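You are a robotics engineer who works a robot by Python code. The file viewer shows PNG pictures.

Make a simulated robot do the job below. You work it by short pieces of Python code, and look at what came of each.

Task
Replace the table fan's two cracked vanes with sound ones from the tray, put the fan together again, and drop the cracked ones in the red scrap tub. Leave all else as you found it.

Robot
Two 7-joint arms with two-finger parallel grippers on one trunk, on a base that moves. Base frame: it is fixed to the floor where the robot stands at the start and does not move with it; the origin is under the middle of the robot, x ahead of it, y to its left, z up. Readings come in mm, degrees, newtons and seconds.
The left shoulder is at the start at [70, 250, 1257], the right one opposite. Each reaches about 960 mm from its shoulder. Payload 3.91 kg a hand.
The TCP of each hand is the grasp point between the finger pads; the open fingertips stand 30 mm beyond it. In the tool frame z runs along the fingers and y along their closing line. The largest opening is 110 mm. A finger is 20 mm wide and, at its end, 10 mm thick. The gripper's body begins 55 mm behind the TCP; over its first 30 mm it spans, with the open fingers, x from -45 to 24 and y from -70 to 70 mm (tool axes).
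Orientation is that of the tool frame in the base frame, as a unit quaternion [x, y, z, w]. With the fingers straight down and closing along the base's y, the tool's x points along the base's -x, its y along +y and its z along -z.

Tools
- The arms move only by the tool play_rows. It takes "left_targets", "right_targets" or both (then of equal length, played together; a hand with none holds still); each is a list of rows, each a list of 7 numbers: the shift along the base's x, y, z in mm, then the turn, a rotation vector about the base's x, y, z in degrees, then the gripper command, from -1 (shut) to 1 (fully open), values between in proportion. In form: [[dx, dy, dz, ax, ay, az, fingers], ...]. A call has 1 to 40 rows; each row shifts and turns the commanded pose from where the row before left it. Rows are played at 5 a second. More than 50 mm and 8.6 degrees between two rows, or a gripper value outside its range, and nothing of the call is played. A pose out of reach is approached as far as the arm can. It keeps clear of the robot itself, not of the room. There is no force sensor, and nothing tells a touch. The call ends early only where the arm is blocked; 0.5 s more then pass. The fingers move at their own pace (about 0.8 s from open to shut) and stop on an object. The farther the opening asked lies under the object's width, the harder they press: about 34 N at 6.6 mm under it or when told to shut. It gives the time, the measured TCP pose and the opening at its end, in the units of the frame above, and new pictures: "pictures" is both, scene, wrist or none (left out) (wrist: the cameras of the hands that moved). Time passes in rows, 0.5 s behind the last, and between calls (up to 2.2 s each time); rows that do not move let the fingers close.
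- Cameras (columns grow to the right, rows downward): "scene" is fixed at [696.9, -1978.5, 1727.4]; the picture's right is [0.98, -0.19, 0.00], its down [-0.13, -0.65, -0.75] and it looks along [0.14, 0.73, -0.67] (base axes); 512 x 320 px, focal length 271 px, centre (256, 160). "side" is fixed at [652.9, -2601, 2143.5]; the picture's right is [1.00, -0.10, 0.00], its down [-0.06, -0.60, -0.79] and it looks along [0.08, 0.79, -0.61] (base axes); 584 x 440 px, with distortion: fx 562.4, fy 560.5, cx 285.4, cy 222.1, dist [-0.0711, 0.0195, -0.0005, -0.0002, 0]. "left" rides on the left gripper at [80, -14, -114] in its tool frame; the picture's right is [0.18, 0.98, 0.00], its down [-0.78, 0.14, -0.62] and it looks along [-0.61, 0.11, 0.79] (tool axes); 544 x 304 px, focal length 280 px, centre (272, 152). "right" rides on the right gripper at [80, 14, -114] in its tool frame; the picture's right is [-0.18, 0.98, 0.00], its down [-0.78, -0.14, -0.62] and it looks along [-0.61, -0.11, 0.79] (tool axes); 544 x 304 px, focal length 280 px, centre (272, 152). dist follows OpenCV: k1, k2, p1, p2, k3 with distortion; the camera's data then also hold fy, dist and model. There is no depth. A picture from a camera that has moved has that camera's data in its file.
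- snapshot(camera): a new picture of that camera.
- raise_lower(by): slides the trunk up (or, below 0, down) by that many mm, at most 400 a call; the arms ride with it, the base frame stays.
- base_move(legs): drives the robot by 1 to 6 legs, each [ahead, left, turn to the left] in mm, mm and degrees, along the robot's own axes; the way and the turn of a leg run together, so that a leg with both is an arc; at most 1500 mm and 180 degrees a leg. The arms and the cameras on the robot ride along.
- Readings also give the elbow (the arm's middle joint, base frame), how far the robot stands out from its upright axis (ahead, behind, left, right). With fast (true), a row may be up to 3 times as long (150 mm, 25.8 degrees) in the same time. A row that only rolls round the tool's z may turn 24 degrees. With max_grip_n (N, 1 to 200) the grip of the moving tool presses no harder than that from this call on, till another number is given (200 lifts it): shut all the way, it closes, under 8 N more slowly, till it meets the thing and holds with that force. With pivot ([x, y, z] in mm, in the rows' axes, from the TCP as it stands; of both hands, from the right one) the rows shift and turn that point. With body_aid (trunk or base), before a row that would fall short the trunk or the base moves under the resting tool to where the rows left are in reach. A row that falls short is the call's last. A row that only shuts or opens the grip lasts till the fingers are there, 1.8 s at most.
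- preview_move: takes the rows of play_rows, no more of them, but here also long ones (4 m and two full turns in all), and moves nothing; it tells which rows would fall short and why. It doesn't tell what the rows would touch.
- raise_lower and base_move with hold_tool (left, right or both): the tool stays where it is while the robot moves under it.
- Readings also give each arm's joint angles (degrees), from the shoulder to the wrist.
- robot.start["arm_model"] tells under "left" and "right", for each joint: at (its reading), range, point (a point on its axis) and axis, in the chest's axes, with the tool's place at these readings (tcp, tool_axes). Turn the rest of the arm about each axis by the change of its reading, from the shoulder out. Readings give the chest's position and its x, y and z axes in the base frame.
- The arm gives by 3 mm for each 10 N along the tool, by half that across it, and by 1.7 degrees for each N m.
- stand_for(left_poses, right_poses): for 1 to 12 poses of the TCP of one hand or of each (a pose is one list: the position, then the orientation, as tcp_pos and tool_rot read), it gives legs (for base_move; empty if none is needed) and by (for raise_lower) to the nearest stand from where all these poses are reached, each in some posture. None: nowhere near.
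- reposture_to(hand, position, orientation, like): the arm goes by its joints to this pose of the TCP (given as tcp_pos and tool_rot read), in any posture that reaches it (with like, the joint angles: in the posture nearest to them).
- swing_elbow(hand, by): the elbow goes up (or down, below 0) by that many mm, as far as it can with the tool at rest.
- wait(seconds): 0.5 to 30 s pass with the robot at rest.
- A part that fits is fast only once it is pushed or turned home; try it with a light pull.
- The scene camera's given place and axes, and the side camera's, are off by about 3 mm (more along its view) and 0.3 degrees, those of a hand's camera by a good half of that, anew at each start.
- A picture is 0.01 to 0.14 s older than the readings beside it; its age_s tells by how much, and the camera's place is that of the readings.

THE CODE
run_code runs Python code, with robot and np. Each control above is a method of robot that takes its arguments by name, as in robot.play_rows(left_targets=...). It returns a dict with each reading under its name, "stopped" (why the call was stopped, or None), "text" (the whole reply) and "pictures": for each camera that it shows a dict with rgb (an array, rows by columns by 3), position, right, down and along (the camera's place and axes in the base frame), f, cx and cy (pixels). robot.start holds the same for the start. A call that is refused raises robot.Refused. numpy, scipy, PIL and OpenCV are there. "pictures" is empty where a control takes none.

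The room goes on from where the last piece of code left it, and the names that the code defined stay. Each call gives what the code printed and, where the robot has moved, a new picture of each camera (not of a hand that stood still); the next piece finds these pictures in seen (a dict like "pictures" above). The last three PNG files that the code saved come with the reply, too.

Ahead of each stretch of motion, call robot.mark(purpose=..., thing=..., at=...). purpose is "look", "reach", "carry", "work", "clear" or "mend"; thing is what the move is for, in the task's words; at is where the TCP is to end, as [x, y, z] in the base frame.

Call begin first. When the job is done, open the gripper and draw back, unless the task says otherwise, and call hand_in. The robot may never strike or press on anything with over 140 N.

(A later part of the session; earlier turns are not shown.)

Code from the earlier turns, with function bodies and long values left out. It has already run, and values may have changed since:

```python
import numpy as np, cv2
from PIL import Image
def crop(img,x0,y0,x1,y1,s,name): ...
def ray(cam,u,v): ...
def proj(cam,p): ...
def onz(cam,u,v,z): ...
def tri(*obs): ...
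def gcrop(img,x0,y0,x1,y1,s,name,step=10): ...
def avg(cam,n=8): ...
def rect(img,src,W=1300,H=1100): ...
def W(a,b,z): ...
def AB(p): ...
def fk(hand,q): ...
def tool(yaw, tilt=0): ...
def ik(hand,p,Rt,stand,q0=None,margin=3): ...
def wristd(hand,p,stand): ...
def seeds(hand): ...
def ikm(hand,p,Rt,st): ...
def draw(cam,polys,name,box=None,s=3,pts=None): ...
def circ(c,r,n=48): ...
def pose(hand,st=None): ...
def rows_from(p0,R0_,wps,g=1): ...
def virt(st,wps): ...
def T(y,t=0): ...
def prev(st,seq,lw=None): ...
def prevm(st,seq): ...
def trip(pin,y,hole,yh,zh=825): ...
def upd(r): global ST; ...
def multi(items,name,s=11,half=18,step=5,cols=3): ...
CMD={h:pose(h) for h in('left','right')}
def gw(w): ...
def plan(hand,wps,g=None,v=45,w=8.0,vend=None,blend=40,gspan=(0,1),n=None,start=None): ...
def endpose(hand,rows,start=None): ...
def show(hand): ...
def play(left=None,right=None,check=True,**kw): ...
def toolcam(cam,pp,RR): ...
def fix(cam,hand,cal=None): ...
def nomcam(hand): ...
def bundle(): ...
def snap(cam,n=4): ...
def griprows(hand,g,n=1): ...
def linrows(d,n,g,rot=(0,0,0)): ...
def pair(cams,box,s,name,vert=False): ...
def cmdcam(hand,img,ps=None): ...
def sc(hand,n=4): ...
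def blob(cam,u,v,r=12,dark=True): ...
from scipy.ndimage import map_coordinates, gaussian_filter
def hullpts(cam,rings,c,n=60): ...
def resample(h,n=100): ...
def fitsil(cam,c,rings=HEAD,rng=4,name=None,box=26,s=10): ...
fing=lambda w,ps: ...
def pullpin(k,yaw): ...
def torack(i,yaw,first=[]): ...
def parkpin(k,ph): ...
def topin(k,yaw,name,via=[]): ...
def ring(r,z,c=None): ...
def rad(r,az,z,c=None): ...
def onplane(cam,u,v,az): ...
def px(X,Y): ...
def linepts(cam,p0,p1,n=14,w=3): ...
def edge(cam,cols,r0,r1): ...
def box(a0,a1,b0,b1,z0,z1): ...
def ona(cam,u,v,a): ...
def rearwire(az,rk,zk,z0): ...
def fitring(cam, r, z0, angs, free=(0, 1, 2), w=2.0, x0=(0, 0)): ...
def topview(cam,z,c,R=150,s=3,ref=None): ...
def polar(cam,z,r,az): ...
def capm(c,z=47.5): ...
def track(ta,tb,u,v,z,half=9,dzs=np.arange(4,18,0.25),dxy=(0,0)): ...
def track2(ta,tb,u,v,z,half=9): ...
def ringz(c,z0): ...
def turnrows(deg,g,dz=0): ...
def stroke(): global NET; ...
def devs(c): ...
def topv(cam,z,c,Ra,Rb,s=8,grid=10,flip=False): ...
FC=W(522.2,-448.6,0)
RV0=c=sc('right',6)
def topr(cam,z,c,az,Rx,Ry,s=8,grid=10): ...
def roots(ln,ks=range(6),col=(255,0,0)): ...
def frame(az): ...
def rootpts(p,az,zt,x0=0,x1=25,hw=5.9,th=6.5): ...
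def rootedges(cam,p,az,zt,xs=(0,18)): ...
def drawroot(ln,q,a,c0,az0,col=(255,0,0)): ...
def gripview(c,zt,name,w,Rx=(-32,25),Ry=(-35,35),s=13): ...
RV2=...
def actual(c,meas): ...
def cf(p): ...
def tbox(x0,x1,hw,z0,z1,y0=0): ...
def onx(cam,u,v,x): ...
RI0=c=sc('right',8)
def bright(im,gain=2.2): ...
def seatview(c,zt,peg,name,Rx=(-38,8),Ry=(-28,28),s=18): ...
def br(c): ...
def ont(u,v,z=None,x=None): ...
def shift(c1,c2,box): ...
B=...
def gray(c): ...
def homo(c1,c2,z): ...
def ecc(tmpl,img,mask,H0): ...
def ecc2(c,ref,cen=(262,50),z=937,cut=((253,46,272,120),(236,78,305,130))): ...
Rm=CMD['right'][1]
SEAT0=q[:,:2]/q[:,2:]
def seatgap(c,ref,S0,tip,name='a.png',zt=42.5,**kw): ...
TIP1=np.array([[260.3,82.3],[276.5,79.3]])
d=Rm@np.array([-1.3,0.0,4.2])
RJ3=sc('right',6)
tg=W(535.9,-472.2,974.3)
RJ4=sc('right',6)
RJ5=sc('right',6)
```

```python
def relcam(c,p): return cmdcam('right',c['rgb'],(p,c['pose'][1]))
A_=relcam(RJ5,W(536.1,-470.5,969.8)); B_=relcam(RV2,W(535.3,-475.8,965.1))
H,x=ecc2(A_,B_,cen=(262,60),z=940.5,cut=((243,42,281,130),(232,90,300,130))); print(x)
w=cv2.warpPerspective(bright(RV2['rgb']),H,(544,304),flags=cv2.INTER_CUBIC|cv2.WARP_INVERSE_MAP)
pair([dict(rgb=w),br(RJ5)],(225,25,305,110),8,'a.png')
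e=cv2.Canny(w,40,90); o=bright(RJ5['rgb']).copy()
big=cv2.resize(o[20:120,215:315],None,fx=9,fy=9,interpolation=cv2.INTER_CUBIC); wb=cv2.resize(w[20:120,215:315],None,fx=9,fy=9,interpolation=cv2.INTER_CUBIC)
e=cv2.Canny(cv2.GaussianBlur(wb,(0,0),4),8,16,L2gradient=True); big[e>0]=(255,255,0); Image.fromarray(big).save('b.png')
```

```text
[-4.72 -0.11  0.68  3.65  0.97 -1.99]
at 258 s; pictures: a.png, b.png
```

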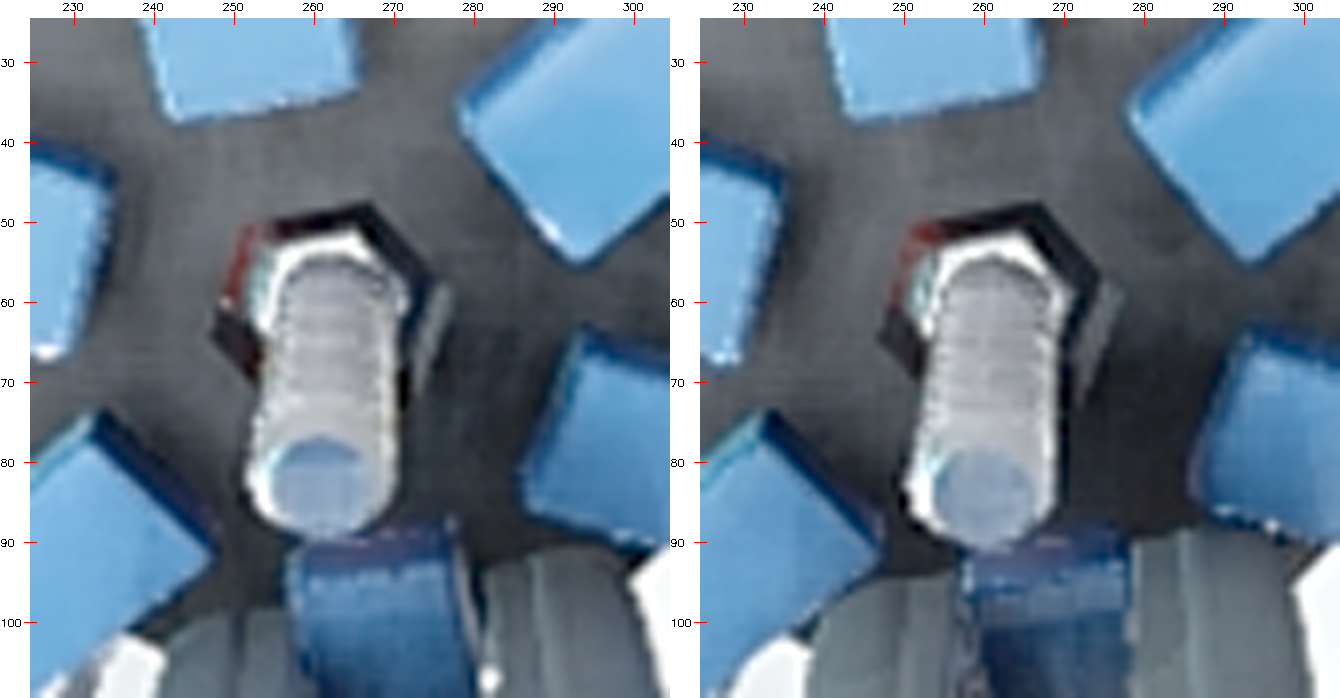

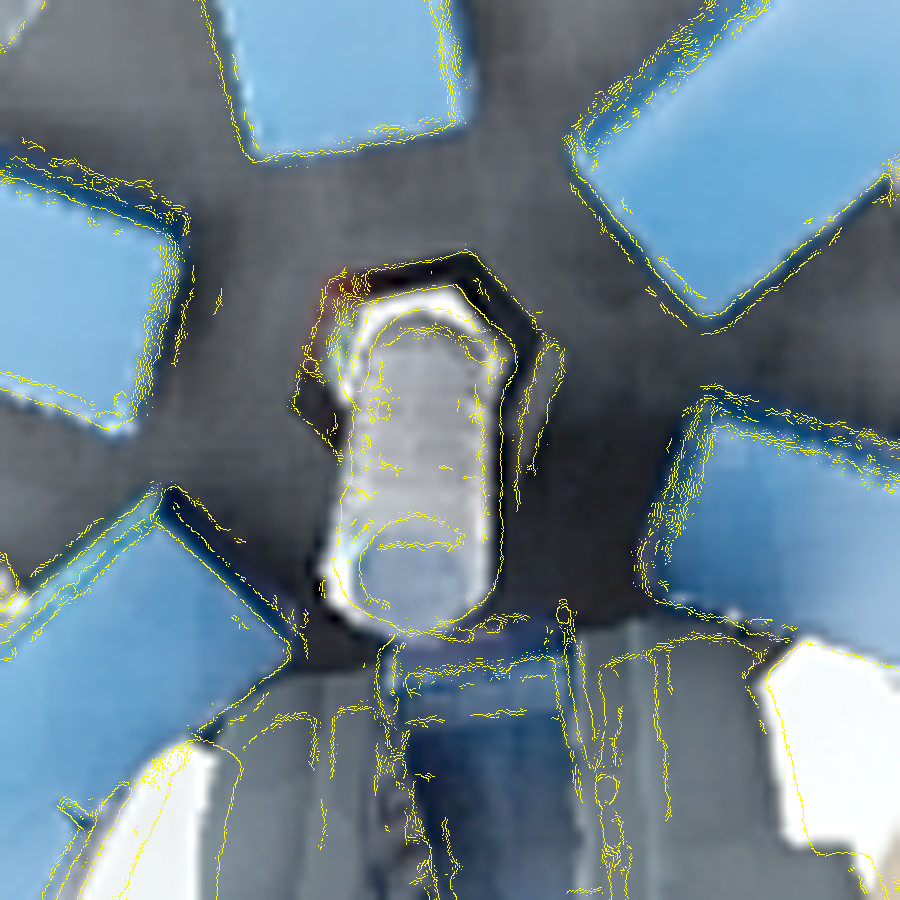

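```python
robot.mark(purpose='work',thing='sound vane (light pull to check the fit)',at=(CMD['right'][0]+[0,0,11.5]).tolist())
play(right=linrows([0,0,11.5],4,-1))
RJ6=sc('right',6)
pair([br(RJ5),br(RJ6)],(235,35,300,110),10,'a.png')
for k in('hex','rootL','rootR','bladeR','bladeL','SPEED','ear'): print(k,shift(RJ5,RJ6,B[k]))
print('held root',shift(RJ5,RJ6,(258,91,280,110)),'shaft tip',shift(RJ5,RJ6,(249,74,271,90)), 'far root',shift(RJ5,RJ6,(236,20,270,42)))
```

```text
right ab [ 534.3  -471.09  972.4 ] meas-cmd [-1.6   1.11 -0.4 ] rot [0.24, 0.27, -0.02] grip 11.1 q [80.7, 17.9, -79.6, 84.7, 80.4, -96.2, 157.1] t 258.6
hex [0.22, -1.11, 0.98]
rootL [0.39, -1.45, 0.96]
rootR [-0.6, -1.13, 0.99]
bladeR [-1.85, -1.81, 0.97]
bladeL [1.01, -1.85, 0.95]
SPEED [0.7, -1.48, 0.9]
ear [1.86, -1.83, 0.99]
held root [0.03, -0.09, 0.98] shaft tip [0.24, -1.43, 0.96] far root [0.25, -2.08, 0.99]
at 259 s; pictures: scene, side, a.png
```

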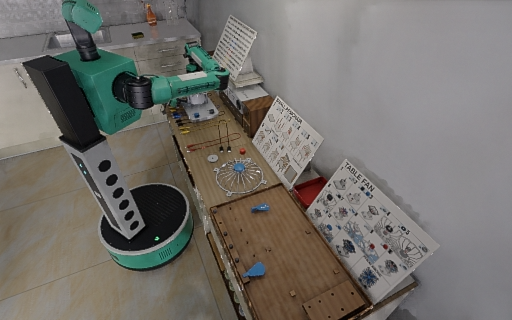

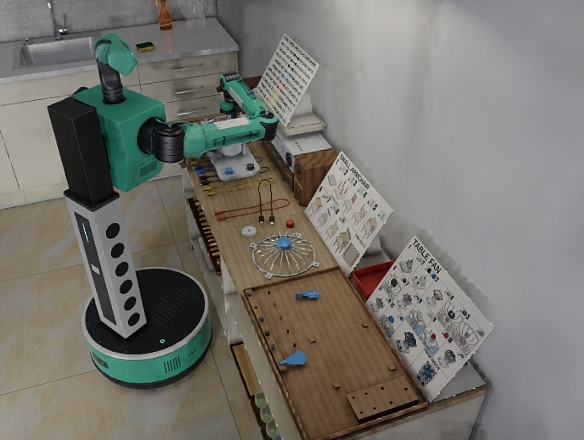

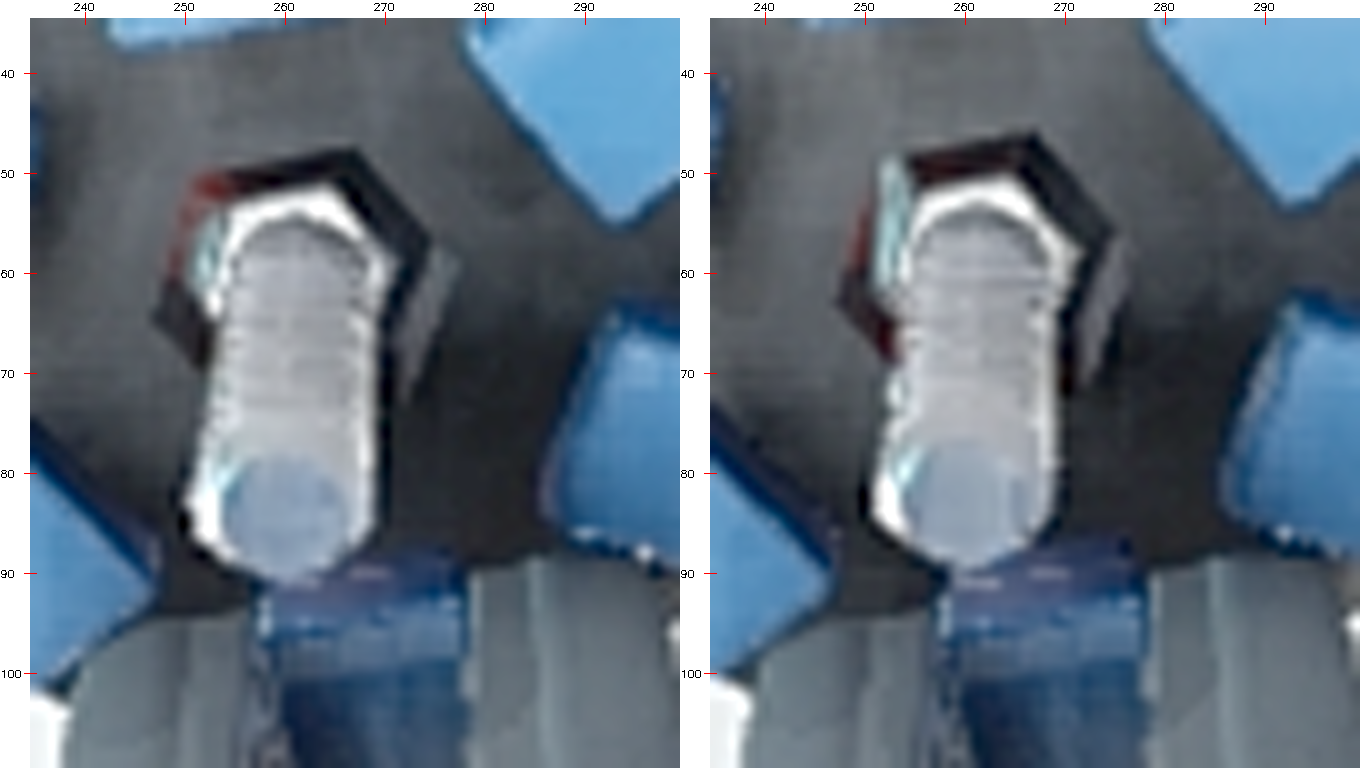

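```python
robot.mark(purpose='work',thing='sound vane (press it home again)',at=W(536.3,-471.8,961).tolist())
play(right=linrows(W(536.3,-471.8,961)-CMD['right'][0],4,-1))
RJ7=sc('right',4)
robot.mark(purpose='clear',thing='sound vane',at=W(535.5,-472,1000).tolist())
play(right=linrows([0,0,7],1,-1)+griprows('right',gw(18))+linrows([0,0,10],1,gw(18))+linrows(W(-0.8,-0.2,18),1,gw(18)))
RJ8=sc('right',6)
print(shift(RJ5,RJ7,B['hex']),shift(RJ5,RJ7,(258,91,280,110)))
H,x=ecc2(RJ8,RV0,cen=(262,46),z=940.5,cut=((246,30,278,130),(240,75,300,130))); print(x)
w=cv2.warpPerspective(bright(RV0['rgb']),H,(544,304),flags=cv2.INTER_CUBIC|cv2.WARP_INVERSE_MAP)
pair([dict(rgb=w),br(RJ8)],(225,20,305,125),8,'a.png')
```

```text
right ab [ 534.21 -471.07  970.9 ] meas-cmd [-2.09  0.73  9.9 ] rot [0.75, 0.31, -0.02] grip 11.1 q [80.3, 18.1, -79.5, 84.7, 80.0, -95.7, 156.9] t 259.6
right ab [ 535.72 -472.81  995.6 ] meas-cmd [ 0.22 -0.81 -0.4 ] rot [-0.0, -0.0, 0.13] grip 17.9 q [83.0, 18.0, -79.1, 84.8, 82.4, -98.0, 157.2] t 261.2
[0.31, -0.34, 0.97] [0.12, 0.01, 0.98]
[ 2.09  3.43 -0.58  4.41  0.96  5.94]
at 261 s; pictures: scene, right, side, a.png
```

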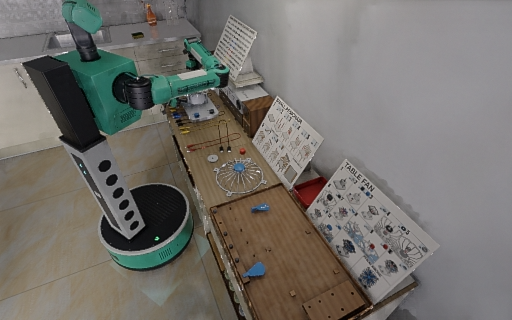

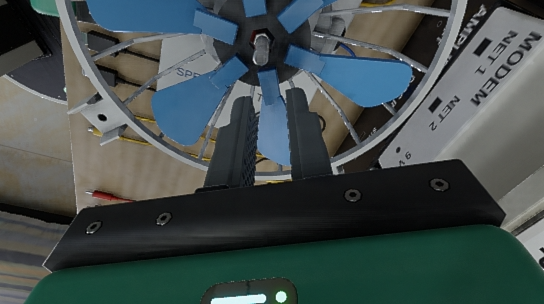

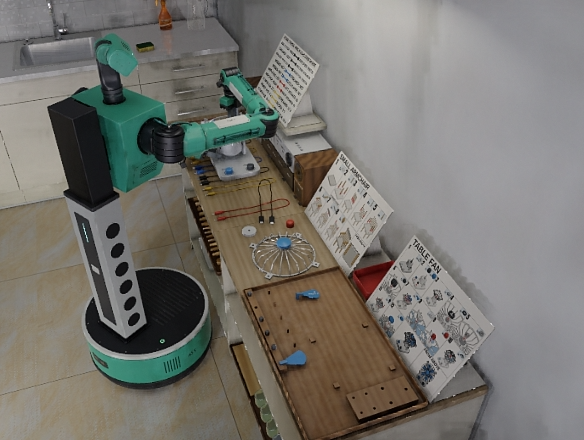

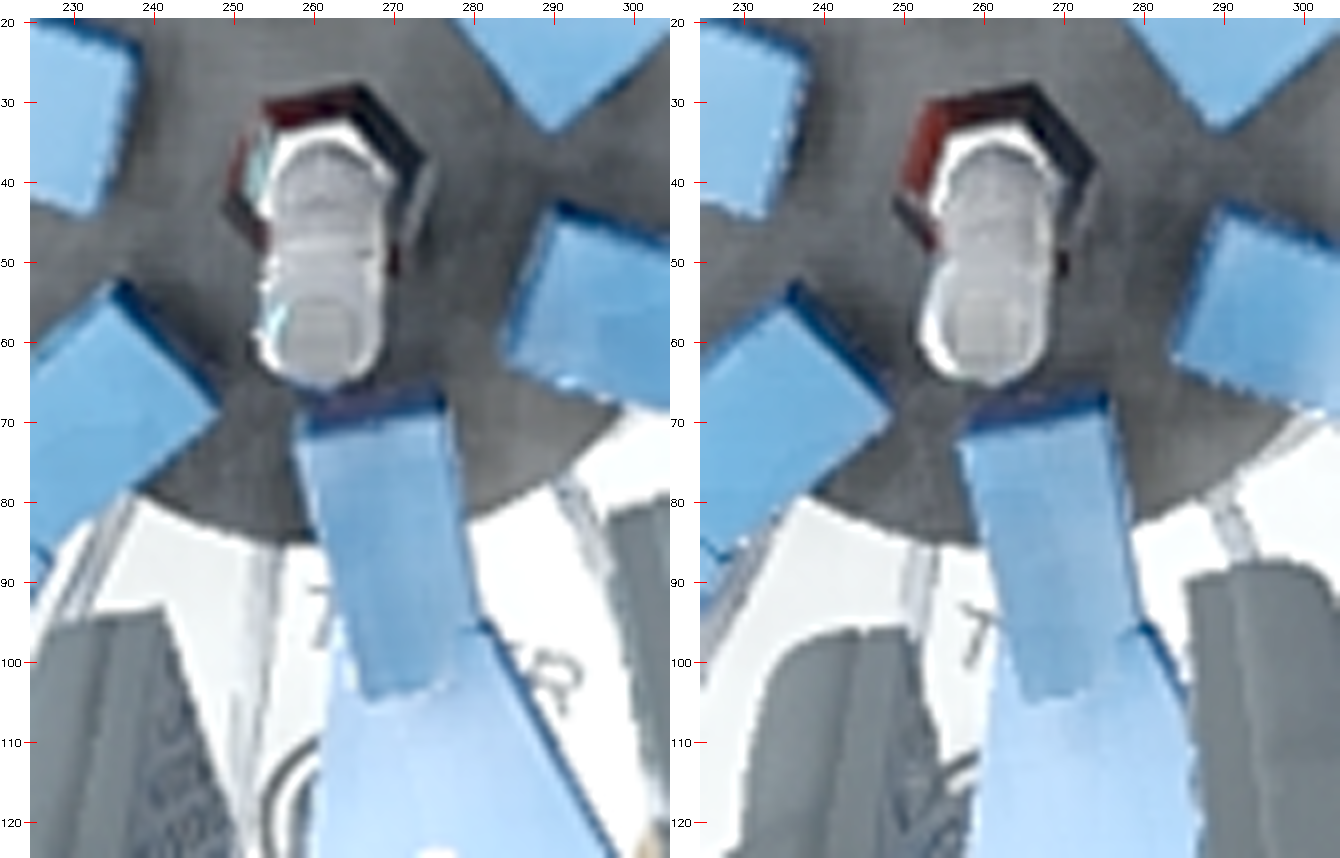

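```python
def rootfit(c,z=943.5,c0=None,az0=0,use=range(6),name='a.png',free_z=False):
    from scipy.optimize import minimize
    img=gaussian_filter(c['rgb'].astype(float)[...,2]-0.0*c['rgb'][...,0],0.6); c0=FC if c0 is None else c0
    def segs(x):
        out=[]
        for k in use:
            ex,ey=frame(az0+x[2]+60*k); o=c0+W(x[0],x[1],z+x[4])
            out.append((o+x[3]*ex-5*ey,o+x[3]*ex+5*ey,ex))
            for sg in(-1,1): out.append((o+(x[3]+1)*ex+sg*6*ey,o+(x[3]+11)*ex+sg*6*ey,-sg*ey))
        return out
    def score(x):
        s=0
        for p,q,n in segs(x):
            P=p+np.linspace(0,1,10)[:,None]*(q-p)
            a=proj(c,P+0.5*n); b=proj(c,P-0.5*n); ok=(a[:,1]>1)&(b[:,1]>1)
            s+=np.sum((map_coordinates(img,a[:,::-1].T,order=1)-map_coordinates(img,b[:,::-1].T,order=1))*ok)
        return -s
    best=min((minimize(lambda y:score(np.r_[y,0]),[dx,dy,da,16.6],method='Nelder-Mead',options=dict(initial_simplex=np.array([dx,dy,da,16.6])+np.vstack([np.zeros(4),np.diag([1,1,2,.4])]))) for dx in(-2,0,2) for dy in(-2,0,2) for da in(-3,3)),key=lambda r:r.fun)
    x=np.r_[best.x,0]; u,v=proj(c,c0+W(x[0],x[1],z)).astype(int)
    draw(dict(c,rgb=bright(c['rgb'])),[np.array([p,q]) for p,q,n in segs(x)],name,(u-60,max(0,v-55),u+60,v+65),7)
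    print('centre',AB(c0+W(x[0],x[1],0))[:2],'az',az0+x[2],'r_in',x[3]); return c0+W(x[0],x[1],0),az0+x[2],x[3]
print(AB(FC))
for z in (940.5,943.5): rootfit(RJ8,z)
rootfit(RV0,943.5,name='b.png')
```

```text
[ 522.2 -448.6    0. ]
centre [ 520.59 -447.72] az 0.48397359674148493 r_in 16.149531467238347
centre [ 520.34 -446.81] az 0.5155661907693924 r_in 15.862014527325455
centre [ 522.14 -448.24] az -1.9593590651075559 r_in 15.886859355509978
at 261 s; pictures: a.png, b.png
```

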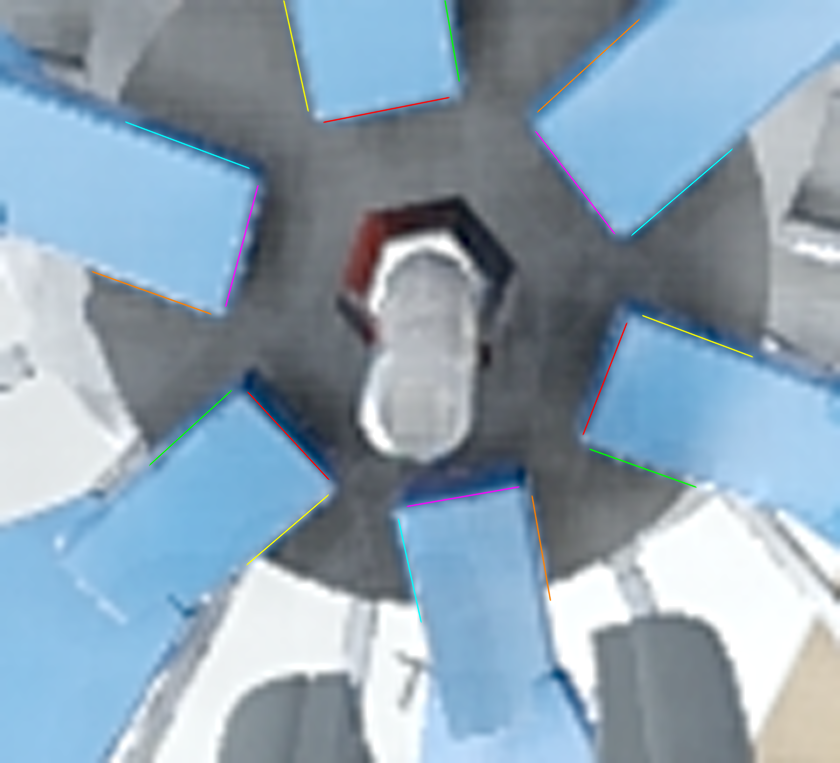

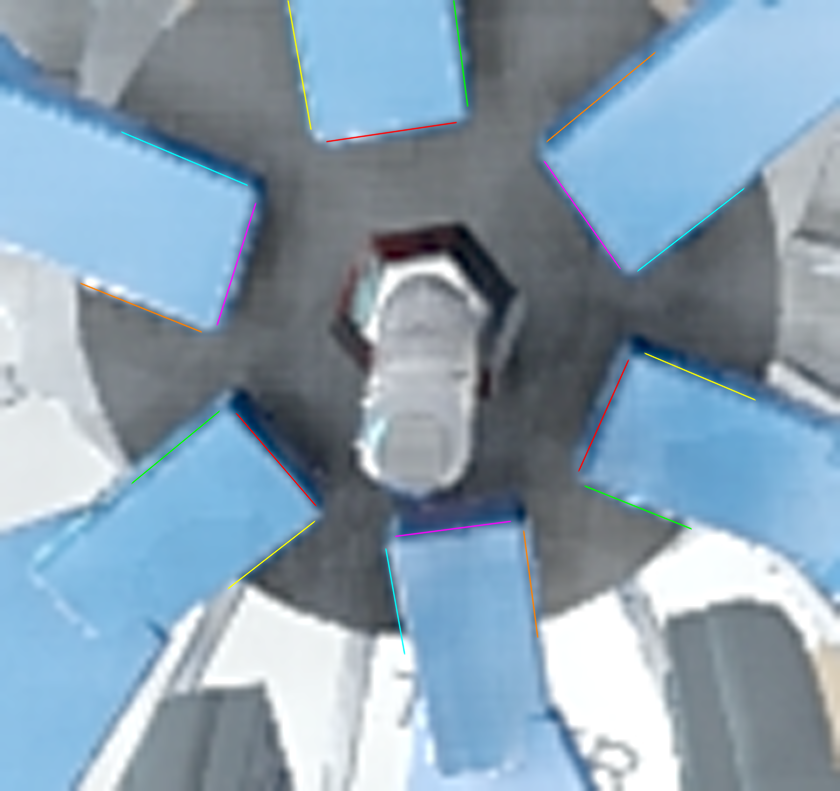

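```python
FC=W(521.0,-447.5,0); AZ2=60.5
t2=rad(27.5,AZ2,0)
robot.mark(purpose='reach',thing='second cracked vane',at=(t2+[0,0,967.5]).tolist())
p0=CMD['right'][0]
play(right=plan('right',[((p0*0.75+0.25*(t2+[0,0,996]))+[0,0,10],T(-35)),((p0*0.25+0.75*(t2+[0,0,996]))+[0,0,10],T(36)),(t2+[0,0,994],T(AZ2))],w=8.4))
RK0=sc('right',6)
rootfit(RK0,943.5,name='a.png'); rootfit(RK0,940.5,name='t.bmp')
gripview(br(RK0),943.5,'b.png',18)
Image.fromarray(cv2.resize(RK0['rgb'],None,fx=2,fy=2,interpolation=cv2.INTER_CUBIC)).save('c.png')
```

```text
right ab [ 535.26 -423.39  993.9 ] meas-cmd [ 0.72  0.17 -0.1 ] rot [-0.14, 0.18, 0.04] grip 17.9 q [86.4, 11.0, -83.2, 74.8, 85.0, -95.0, 35.0] t 265.0
centre [ 520.78 -450.76] az 0.6780809896019337 r_in 15.767900896615721
centre [ 521.5  -450.16] az 0.46567144646599534 r_in 16.14626276296336
at 265 s; pictures: scene, right, side, a.png, b.png, c.png
```

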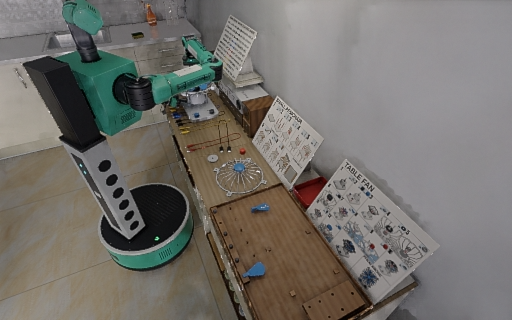

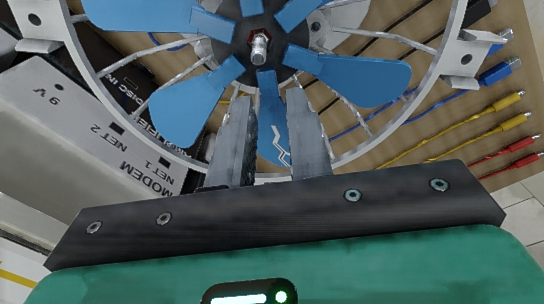

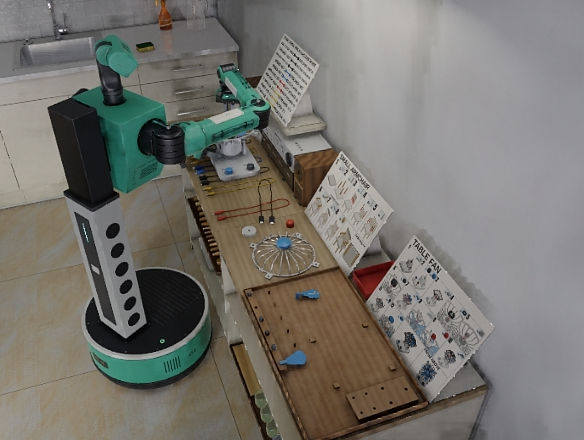

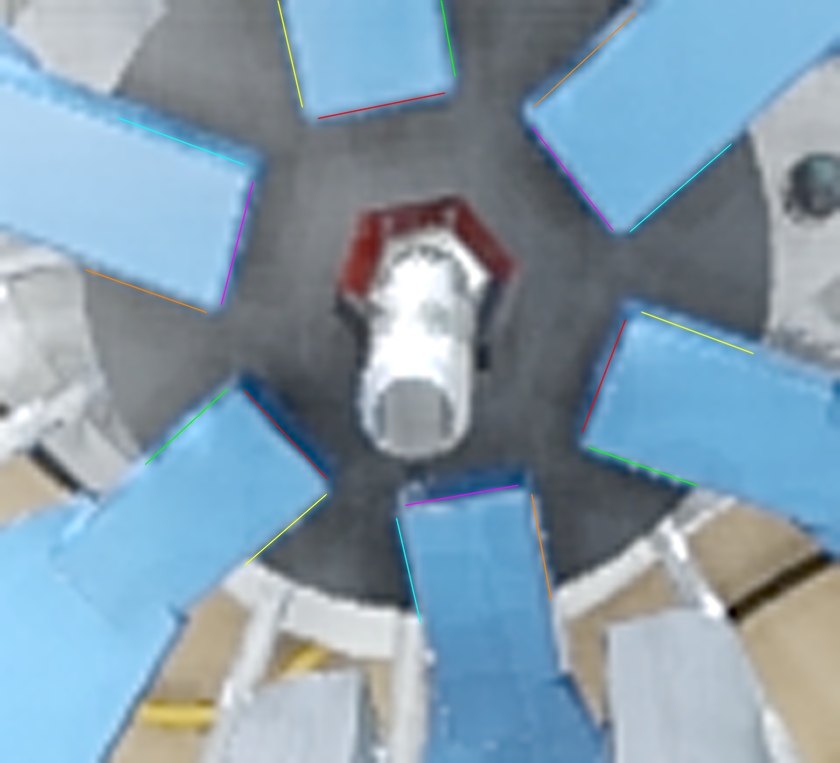

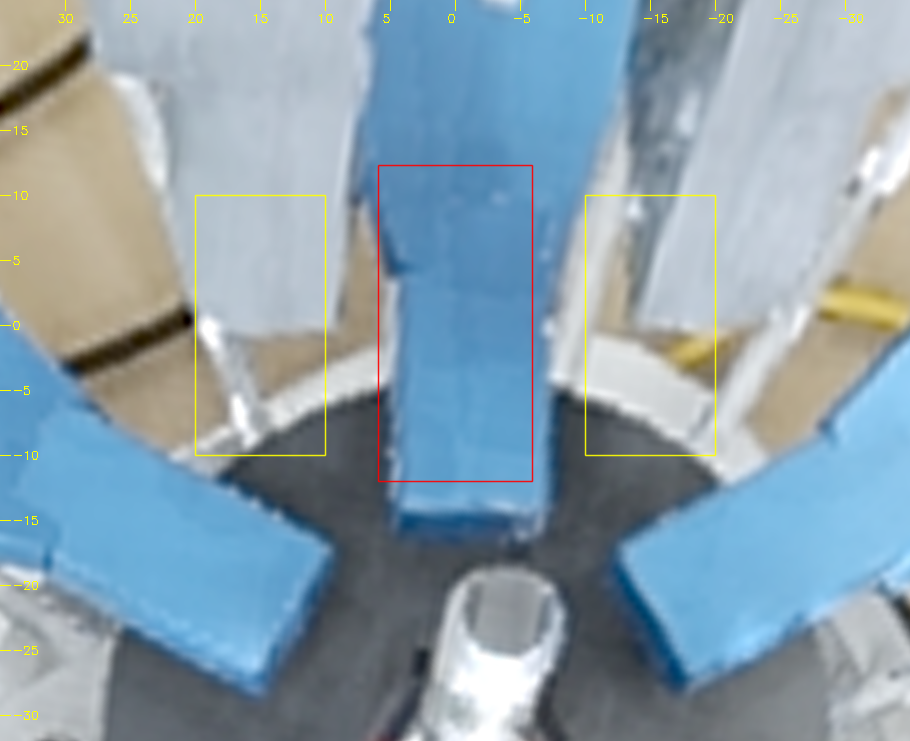

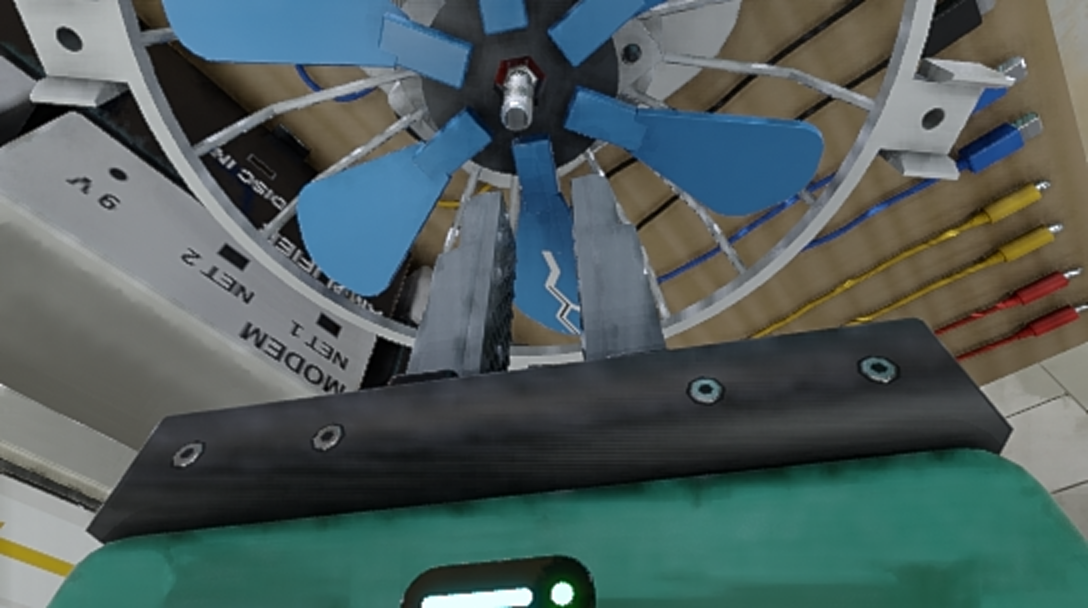

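```python
ex,ey=frame(AZ2)
t2=np.r_[CMD['right'][0][:2],0]-1.9*ex-1.5*ey
robot.mark(purpose='reach',thing='second cracked vane',at=(t2+[0,0,967.5]).tolist())
play(right=plan('right',[(t2+[0,0,980],T(AZ2)),(t2+[0,0,967.5],T(AZ2))],v=10,blend=4))
RK1=sc('right',6)
gripview(br(RK1),942,'b.png',18,Rx=(-32,12))
pair([br(RK1),br(RJ5)],(235,35,300,115),9,'a.png')
```

```text
right ab [ 534.66 -424.89  970.9 ] meas-cmd [-0.25  1.07  3.4 ] rot [-0.05, 0.25, -0.05] grip 17.9 q [84.5, 11.4, -83.8, 75.1, 83.5, -93.4, 35.0] t 266.1
at 266 s; pictures: scene, right, side, b.png, a.png
```

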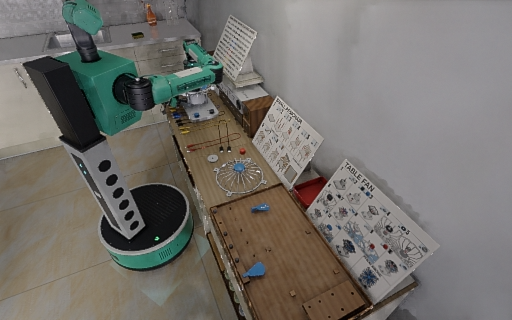

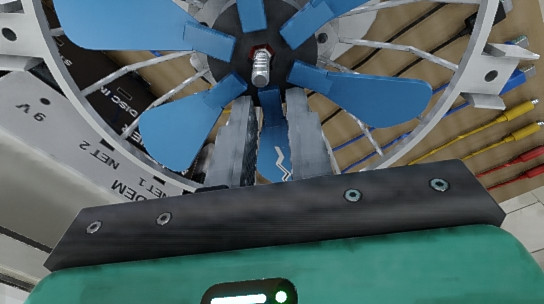

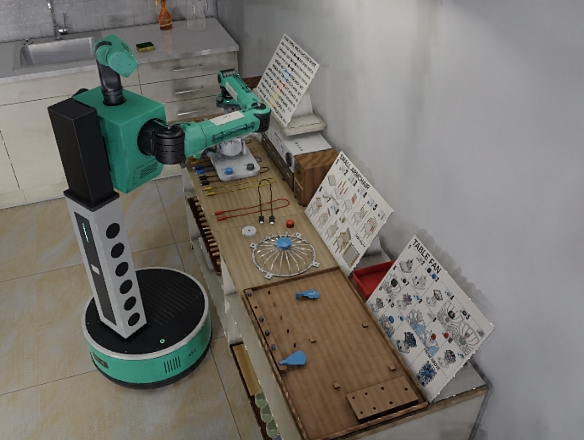

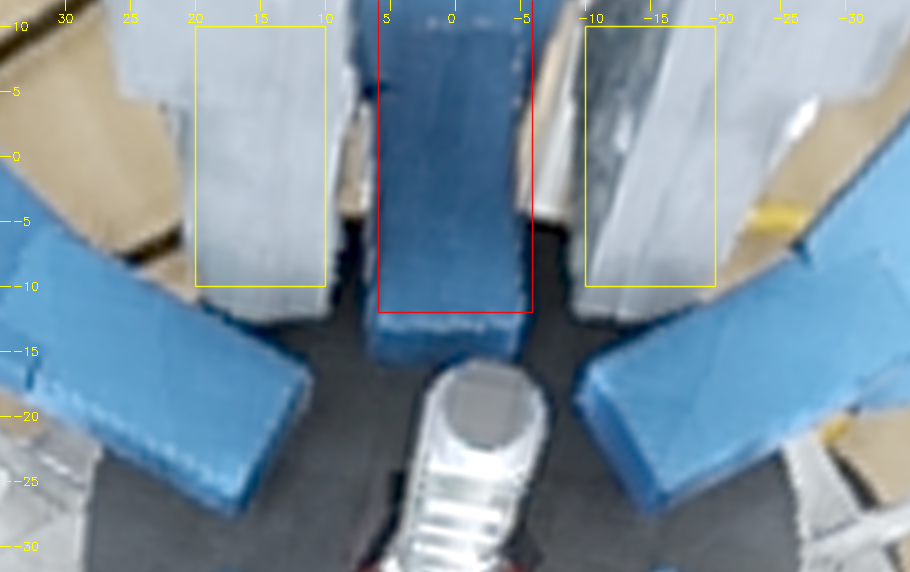

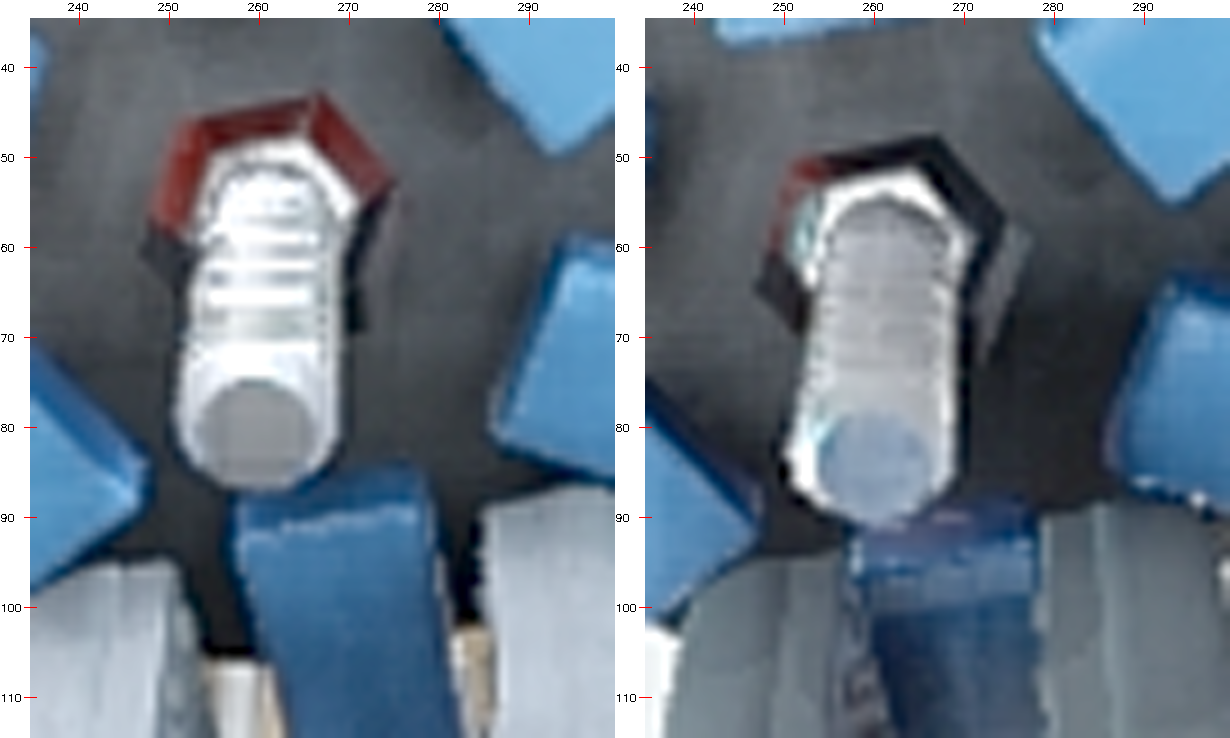

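```python
robot.mark(purpose='work',thing='second cracked vane (pull it out of the hub)',at=(t2+[0,0,1002]).tolist())
play(right=linrows([0,0,3.8]+0.6*ey,1,gw(14))+linrows(-1.0*ex,1,gw(14))+griprows('right',-1))
RK2=sc('right',4)
play(right=linrows([0,0,7],3,-1))
RK3=sc('right',4)
pair([br(RK1),br(RK2),br(RK3)],(235,35,300,115),7,'a.png')
```

```text
right ab [ 532.82 -425.24  973.3 ] meas-cmd [-1.08  1.29  2.  ] rot [-0.34, -0.12, -0.05] grip 0.0 q [84.8, 11.3, -83.9, 75.3, 83.5, -93.9, 35.3] t 267.0
right ab [ 533.48 -424.69  978.  ] meas-cmd [-0.42  1.85 -0.3 ] rot [-0.32, 0.04, -0.21] grip 0.0 q [85.2, 11.3, -83.5, 75.5, 83.8, -94.4, 35.5] t 268.0
at 268 s; pictures: scene, right, side, a.png
```

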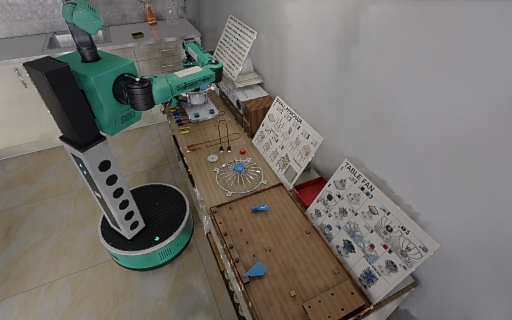

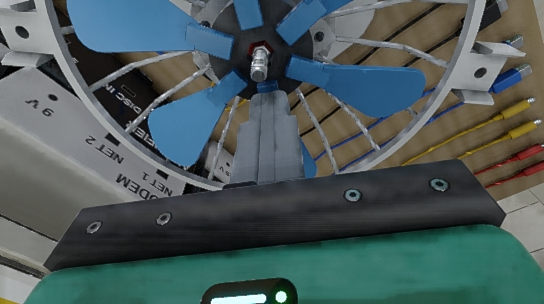

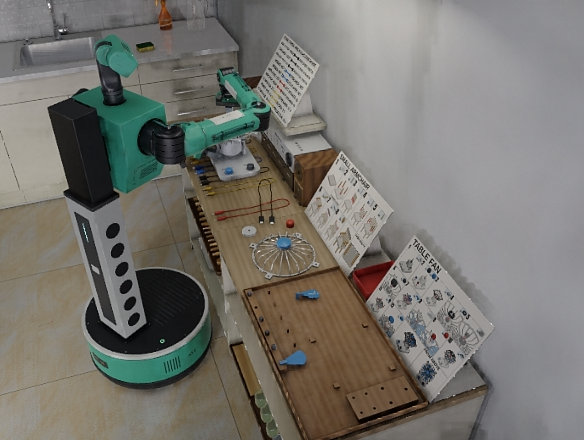

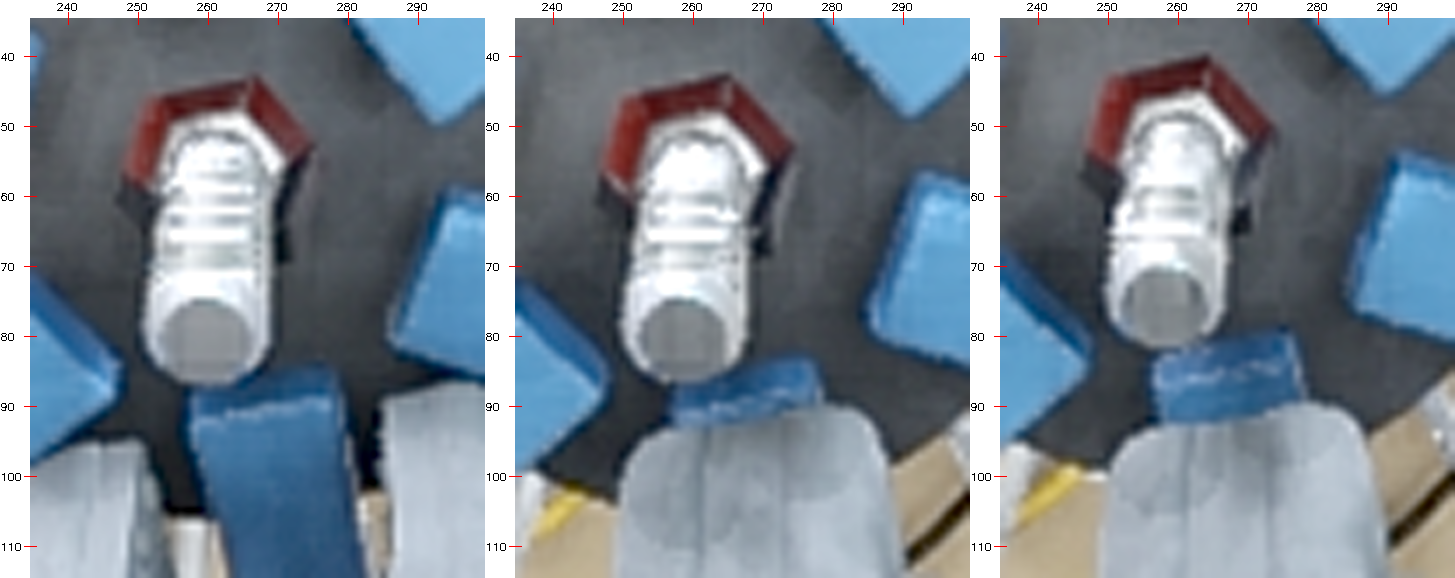

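```python
c3=relcam(RK3,pose('right')[0]); cen,az,rin=rootfit(c3,943.3,name='a.png')
gripview(br(c3),943.3,'b.png',16,Rx=(-32,12))
o=cen+rin*frame(60+az)[0]-np.r_[pose('right')[0][:2],0]; print('inner end rel. TCP',o@ex,o@ey)
```

```text
centre [ 520.45 -449.63] az 3.2002587977749886 r_in 15.685573206506264
inner end rel. TCP -12.458368296493155 -0.20252825685446066
at 268 s; pictures: a.png, b.png
```

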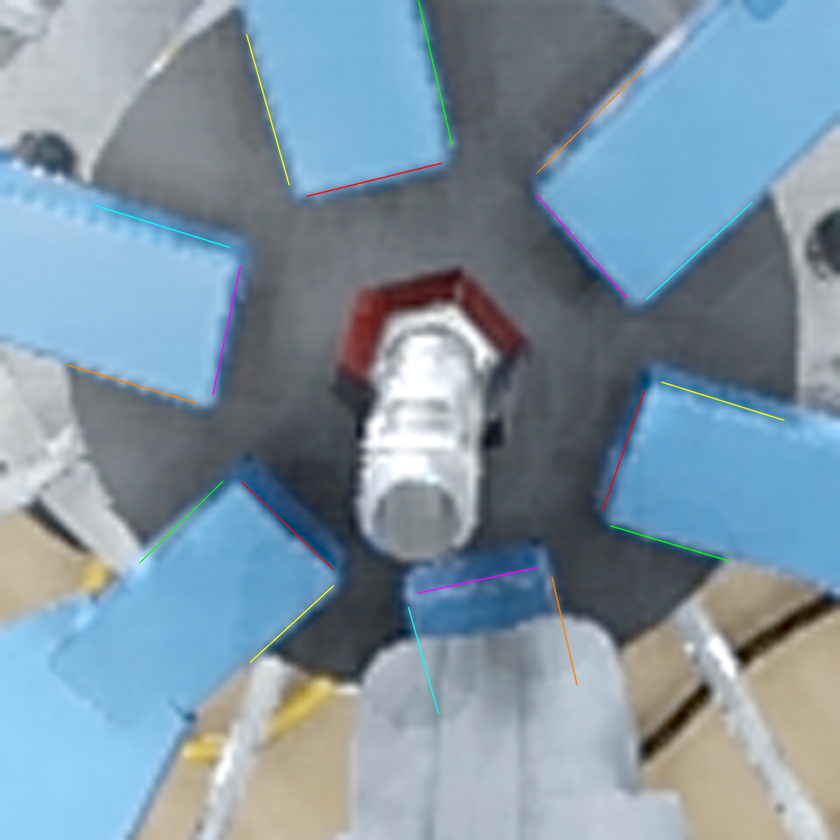

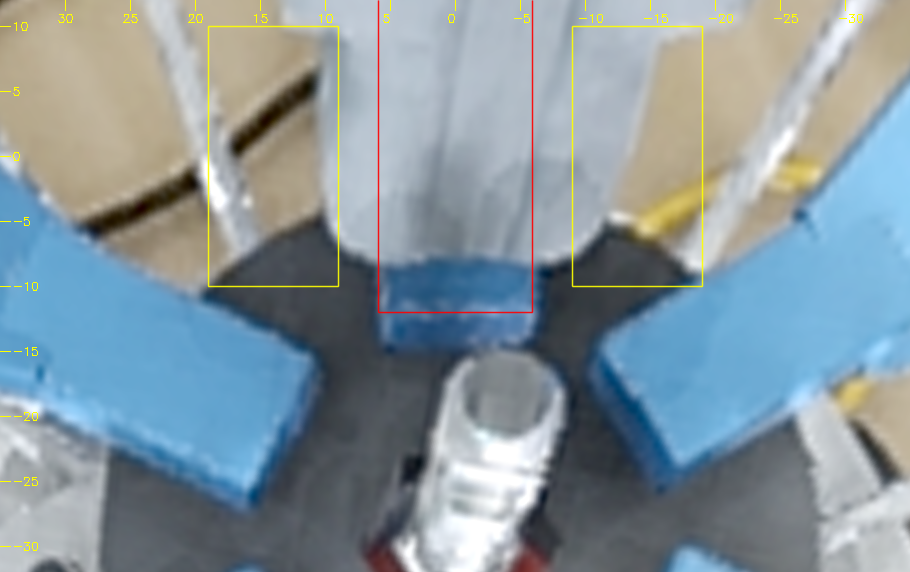

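```python
AZ2=63.0
t2=np.r_[CMD['right'][0][:2],0]+1.9*ex+0.7*ey
robot.mark(purpose='mend',thing='second cracked vane (grip it anew, lower)',at=(t2+[0,0,967]).tolist())
play(right=griprows('right',gw(16))+plan('right',[(t2+[0,0,976],T(AZ2)),(t2+[0,0,967],T(AZ2))],g=gw(16),gspan=(0,0.001),v=6,blend=2))
RK4=sc('right',6); c3=relcam(RK4,pose('right')[0])
gripview(br(c3),943.3,'b.png',16,Rx=(-32,12))
```

```text
right ab [ 534.47 -424.43  966.5 ] meas-cmd [ 0.25  0.1  -0.5 ] rot [-0.02, -0.16, -0.1] grip 16.1 q [84.7, 11.3, -84.9, 75.2, 83.6, -92.6, 32.8] t 269.7
at 270 s; pictures: scene, right, side, b.png
```

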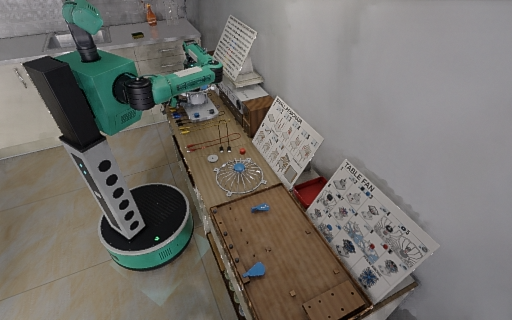

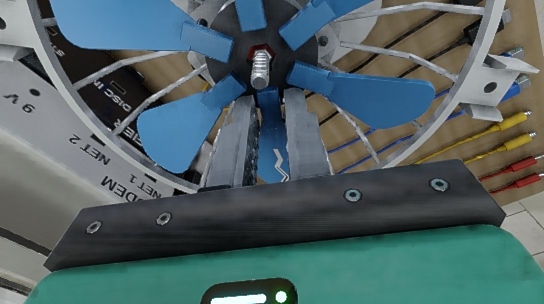

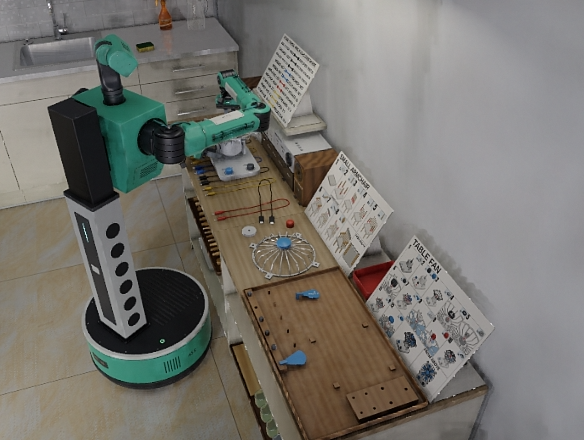

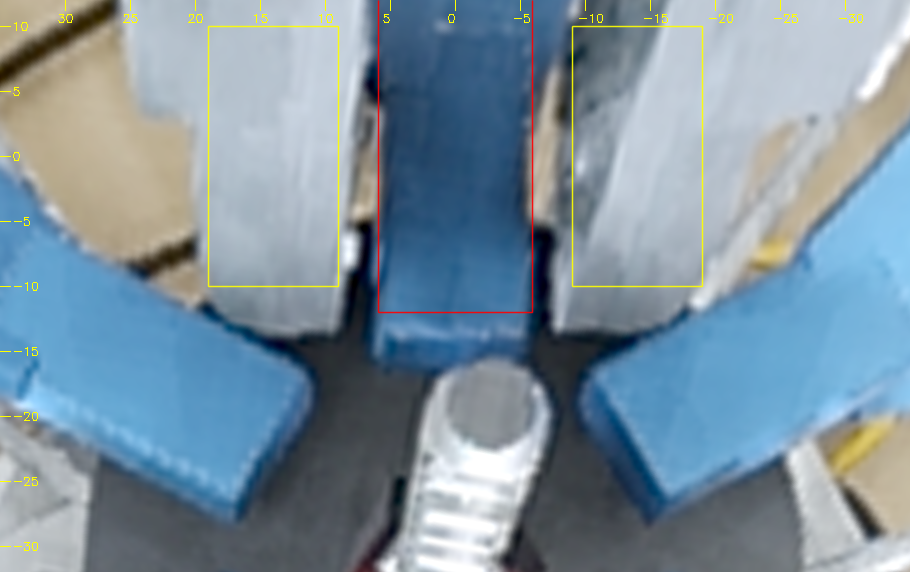

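```python
robot.mark(purpose='work',thing='second cracked vane (pull it out of the hub)',at=(t2+[0,0,1002]).tolist())
play(right=griprows('right',-1)+linrows(W(0.2,-0.5,8),3,-1))
RK5=sc('right',4)
pair([br(RK4),br(RK5)],(235,35,300,115),9,'a.png')
```

```text
right ab [ 534.09 -424.33  974.2 ] meas-cmd [-0.34  0.71 -0.8 ] rot [-0.02, -0.16, -0.1] grip 12.1 q [85.2, 11.3, -84.5, 75.2, 83.9, -93.2, 32.7] t 271.0
at 271 s; pictures: scene, right, side, a.png
```

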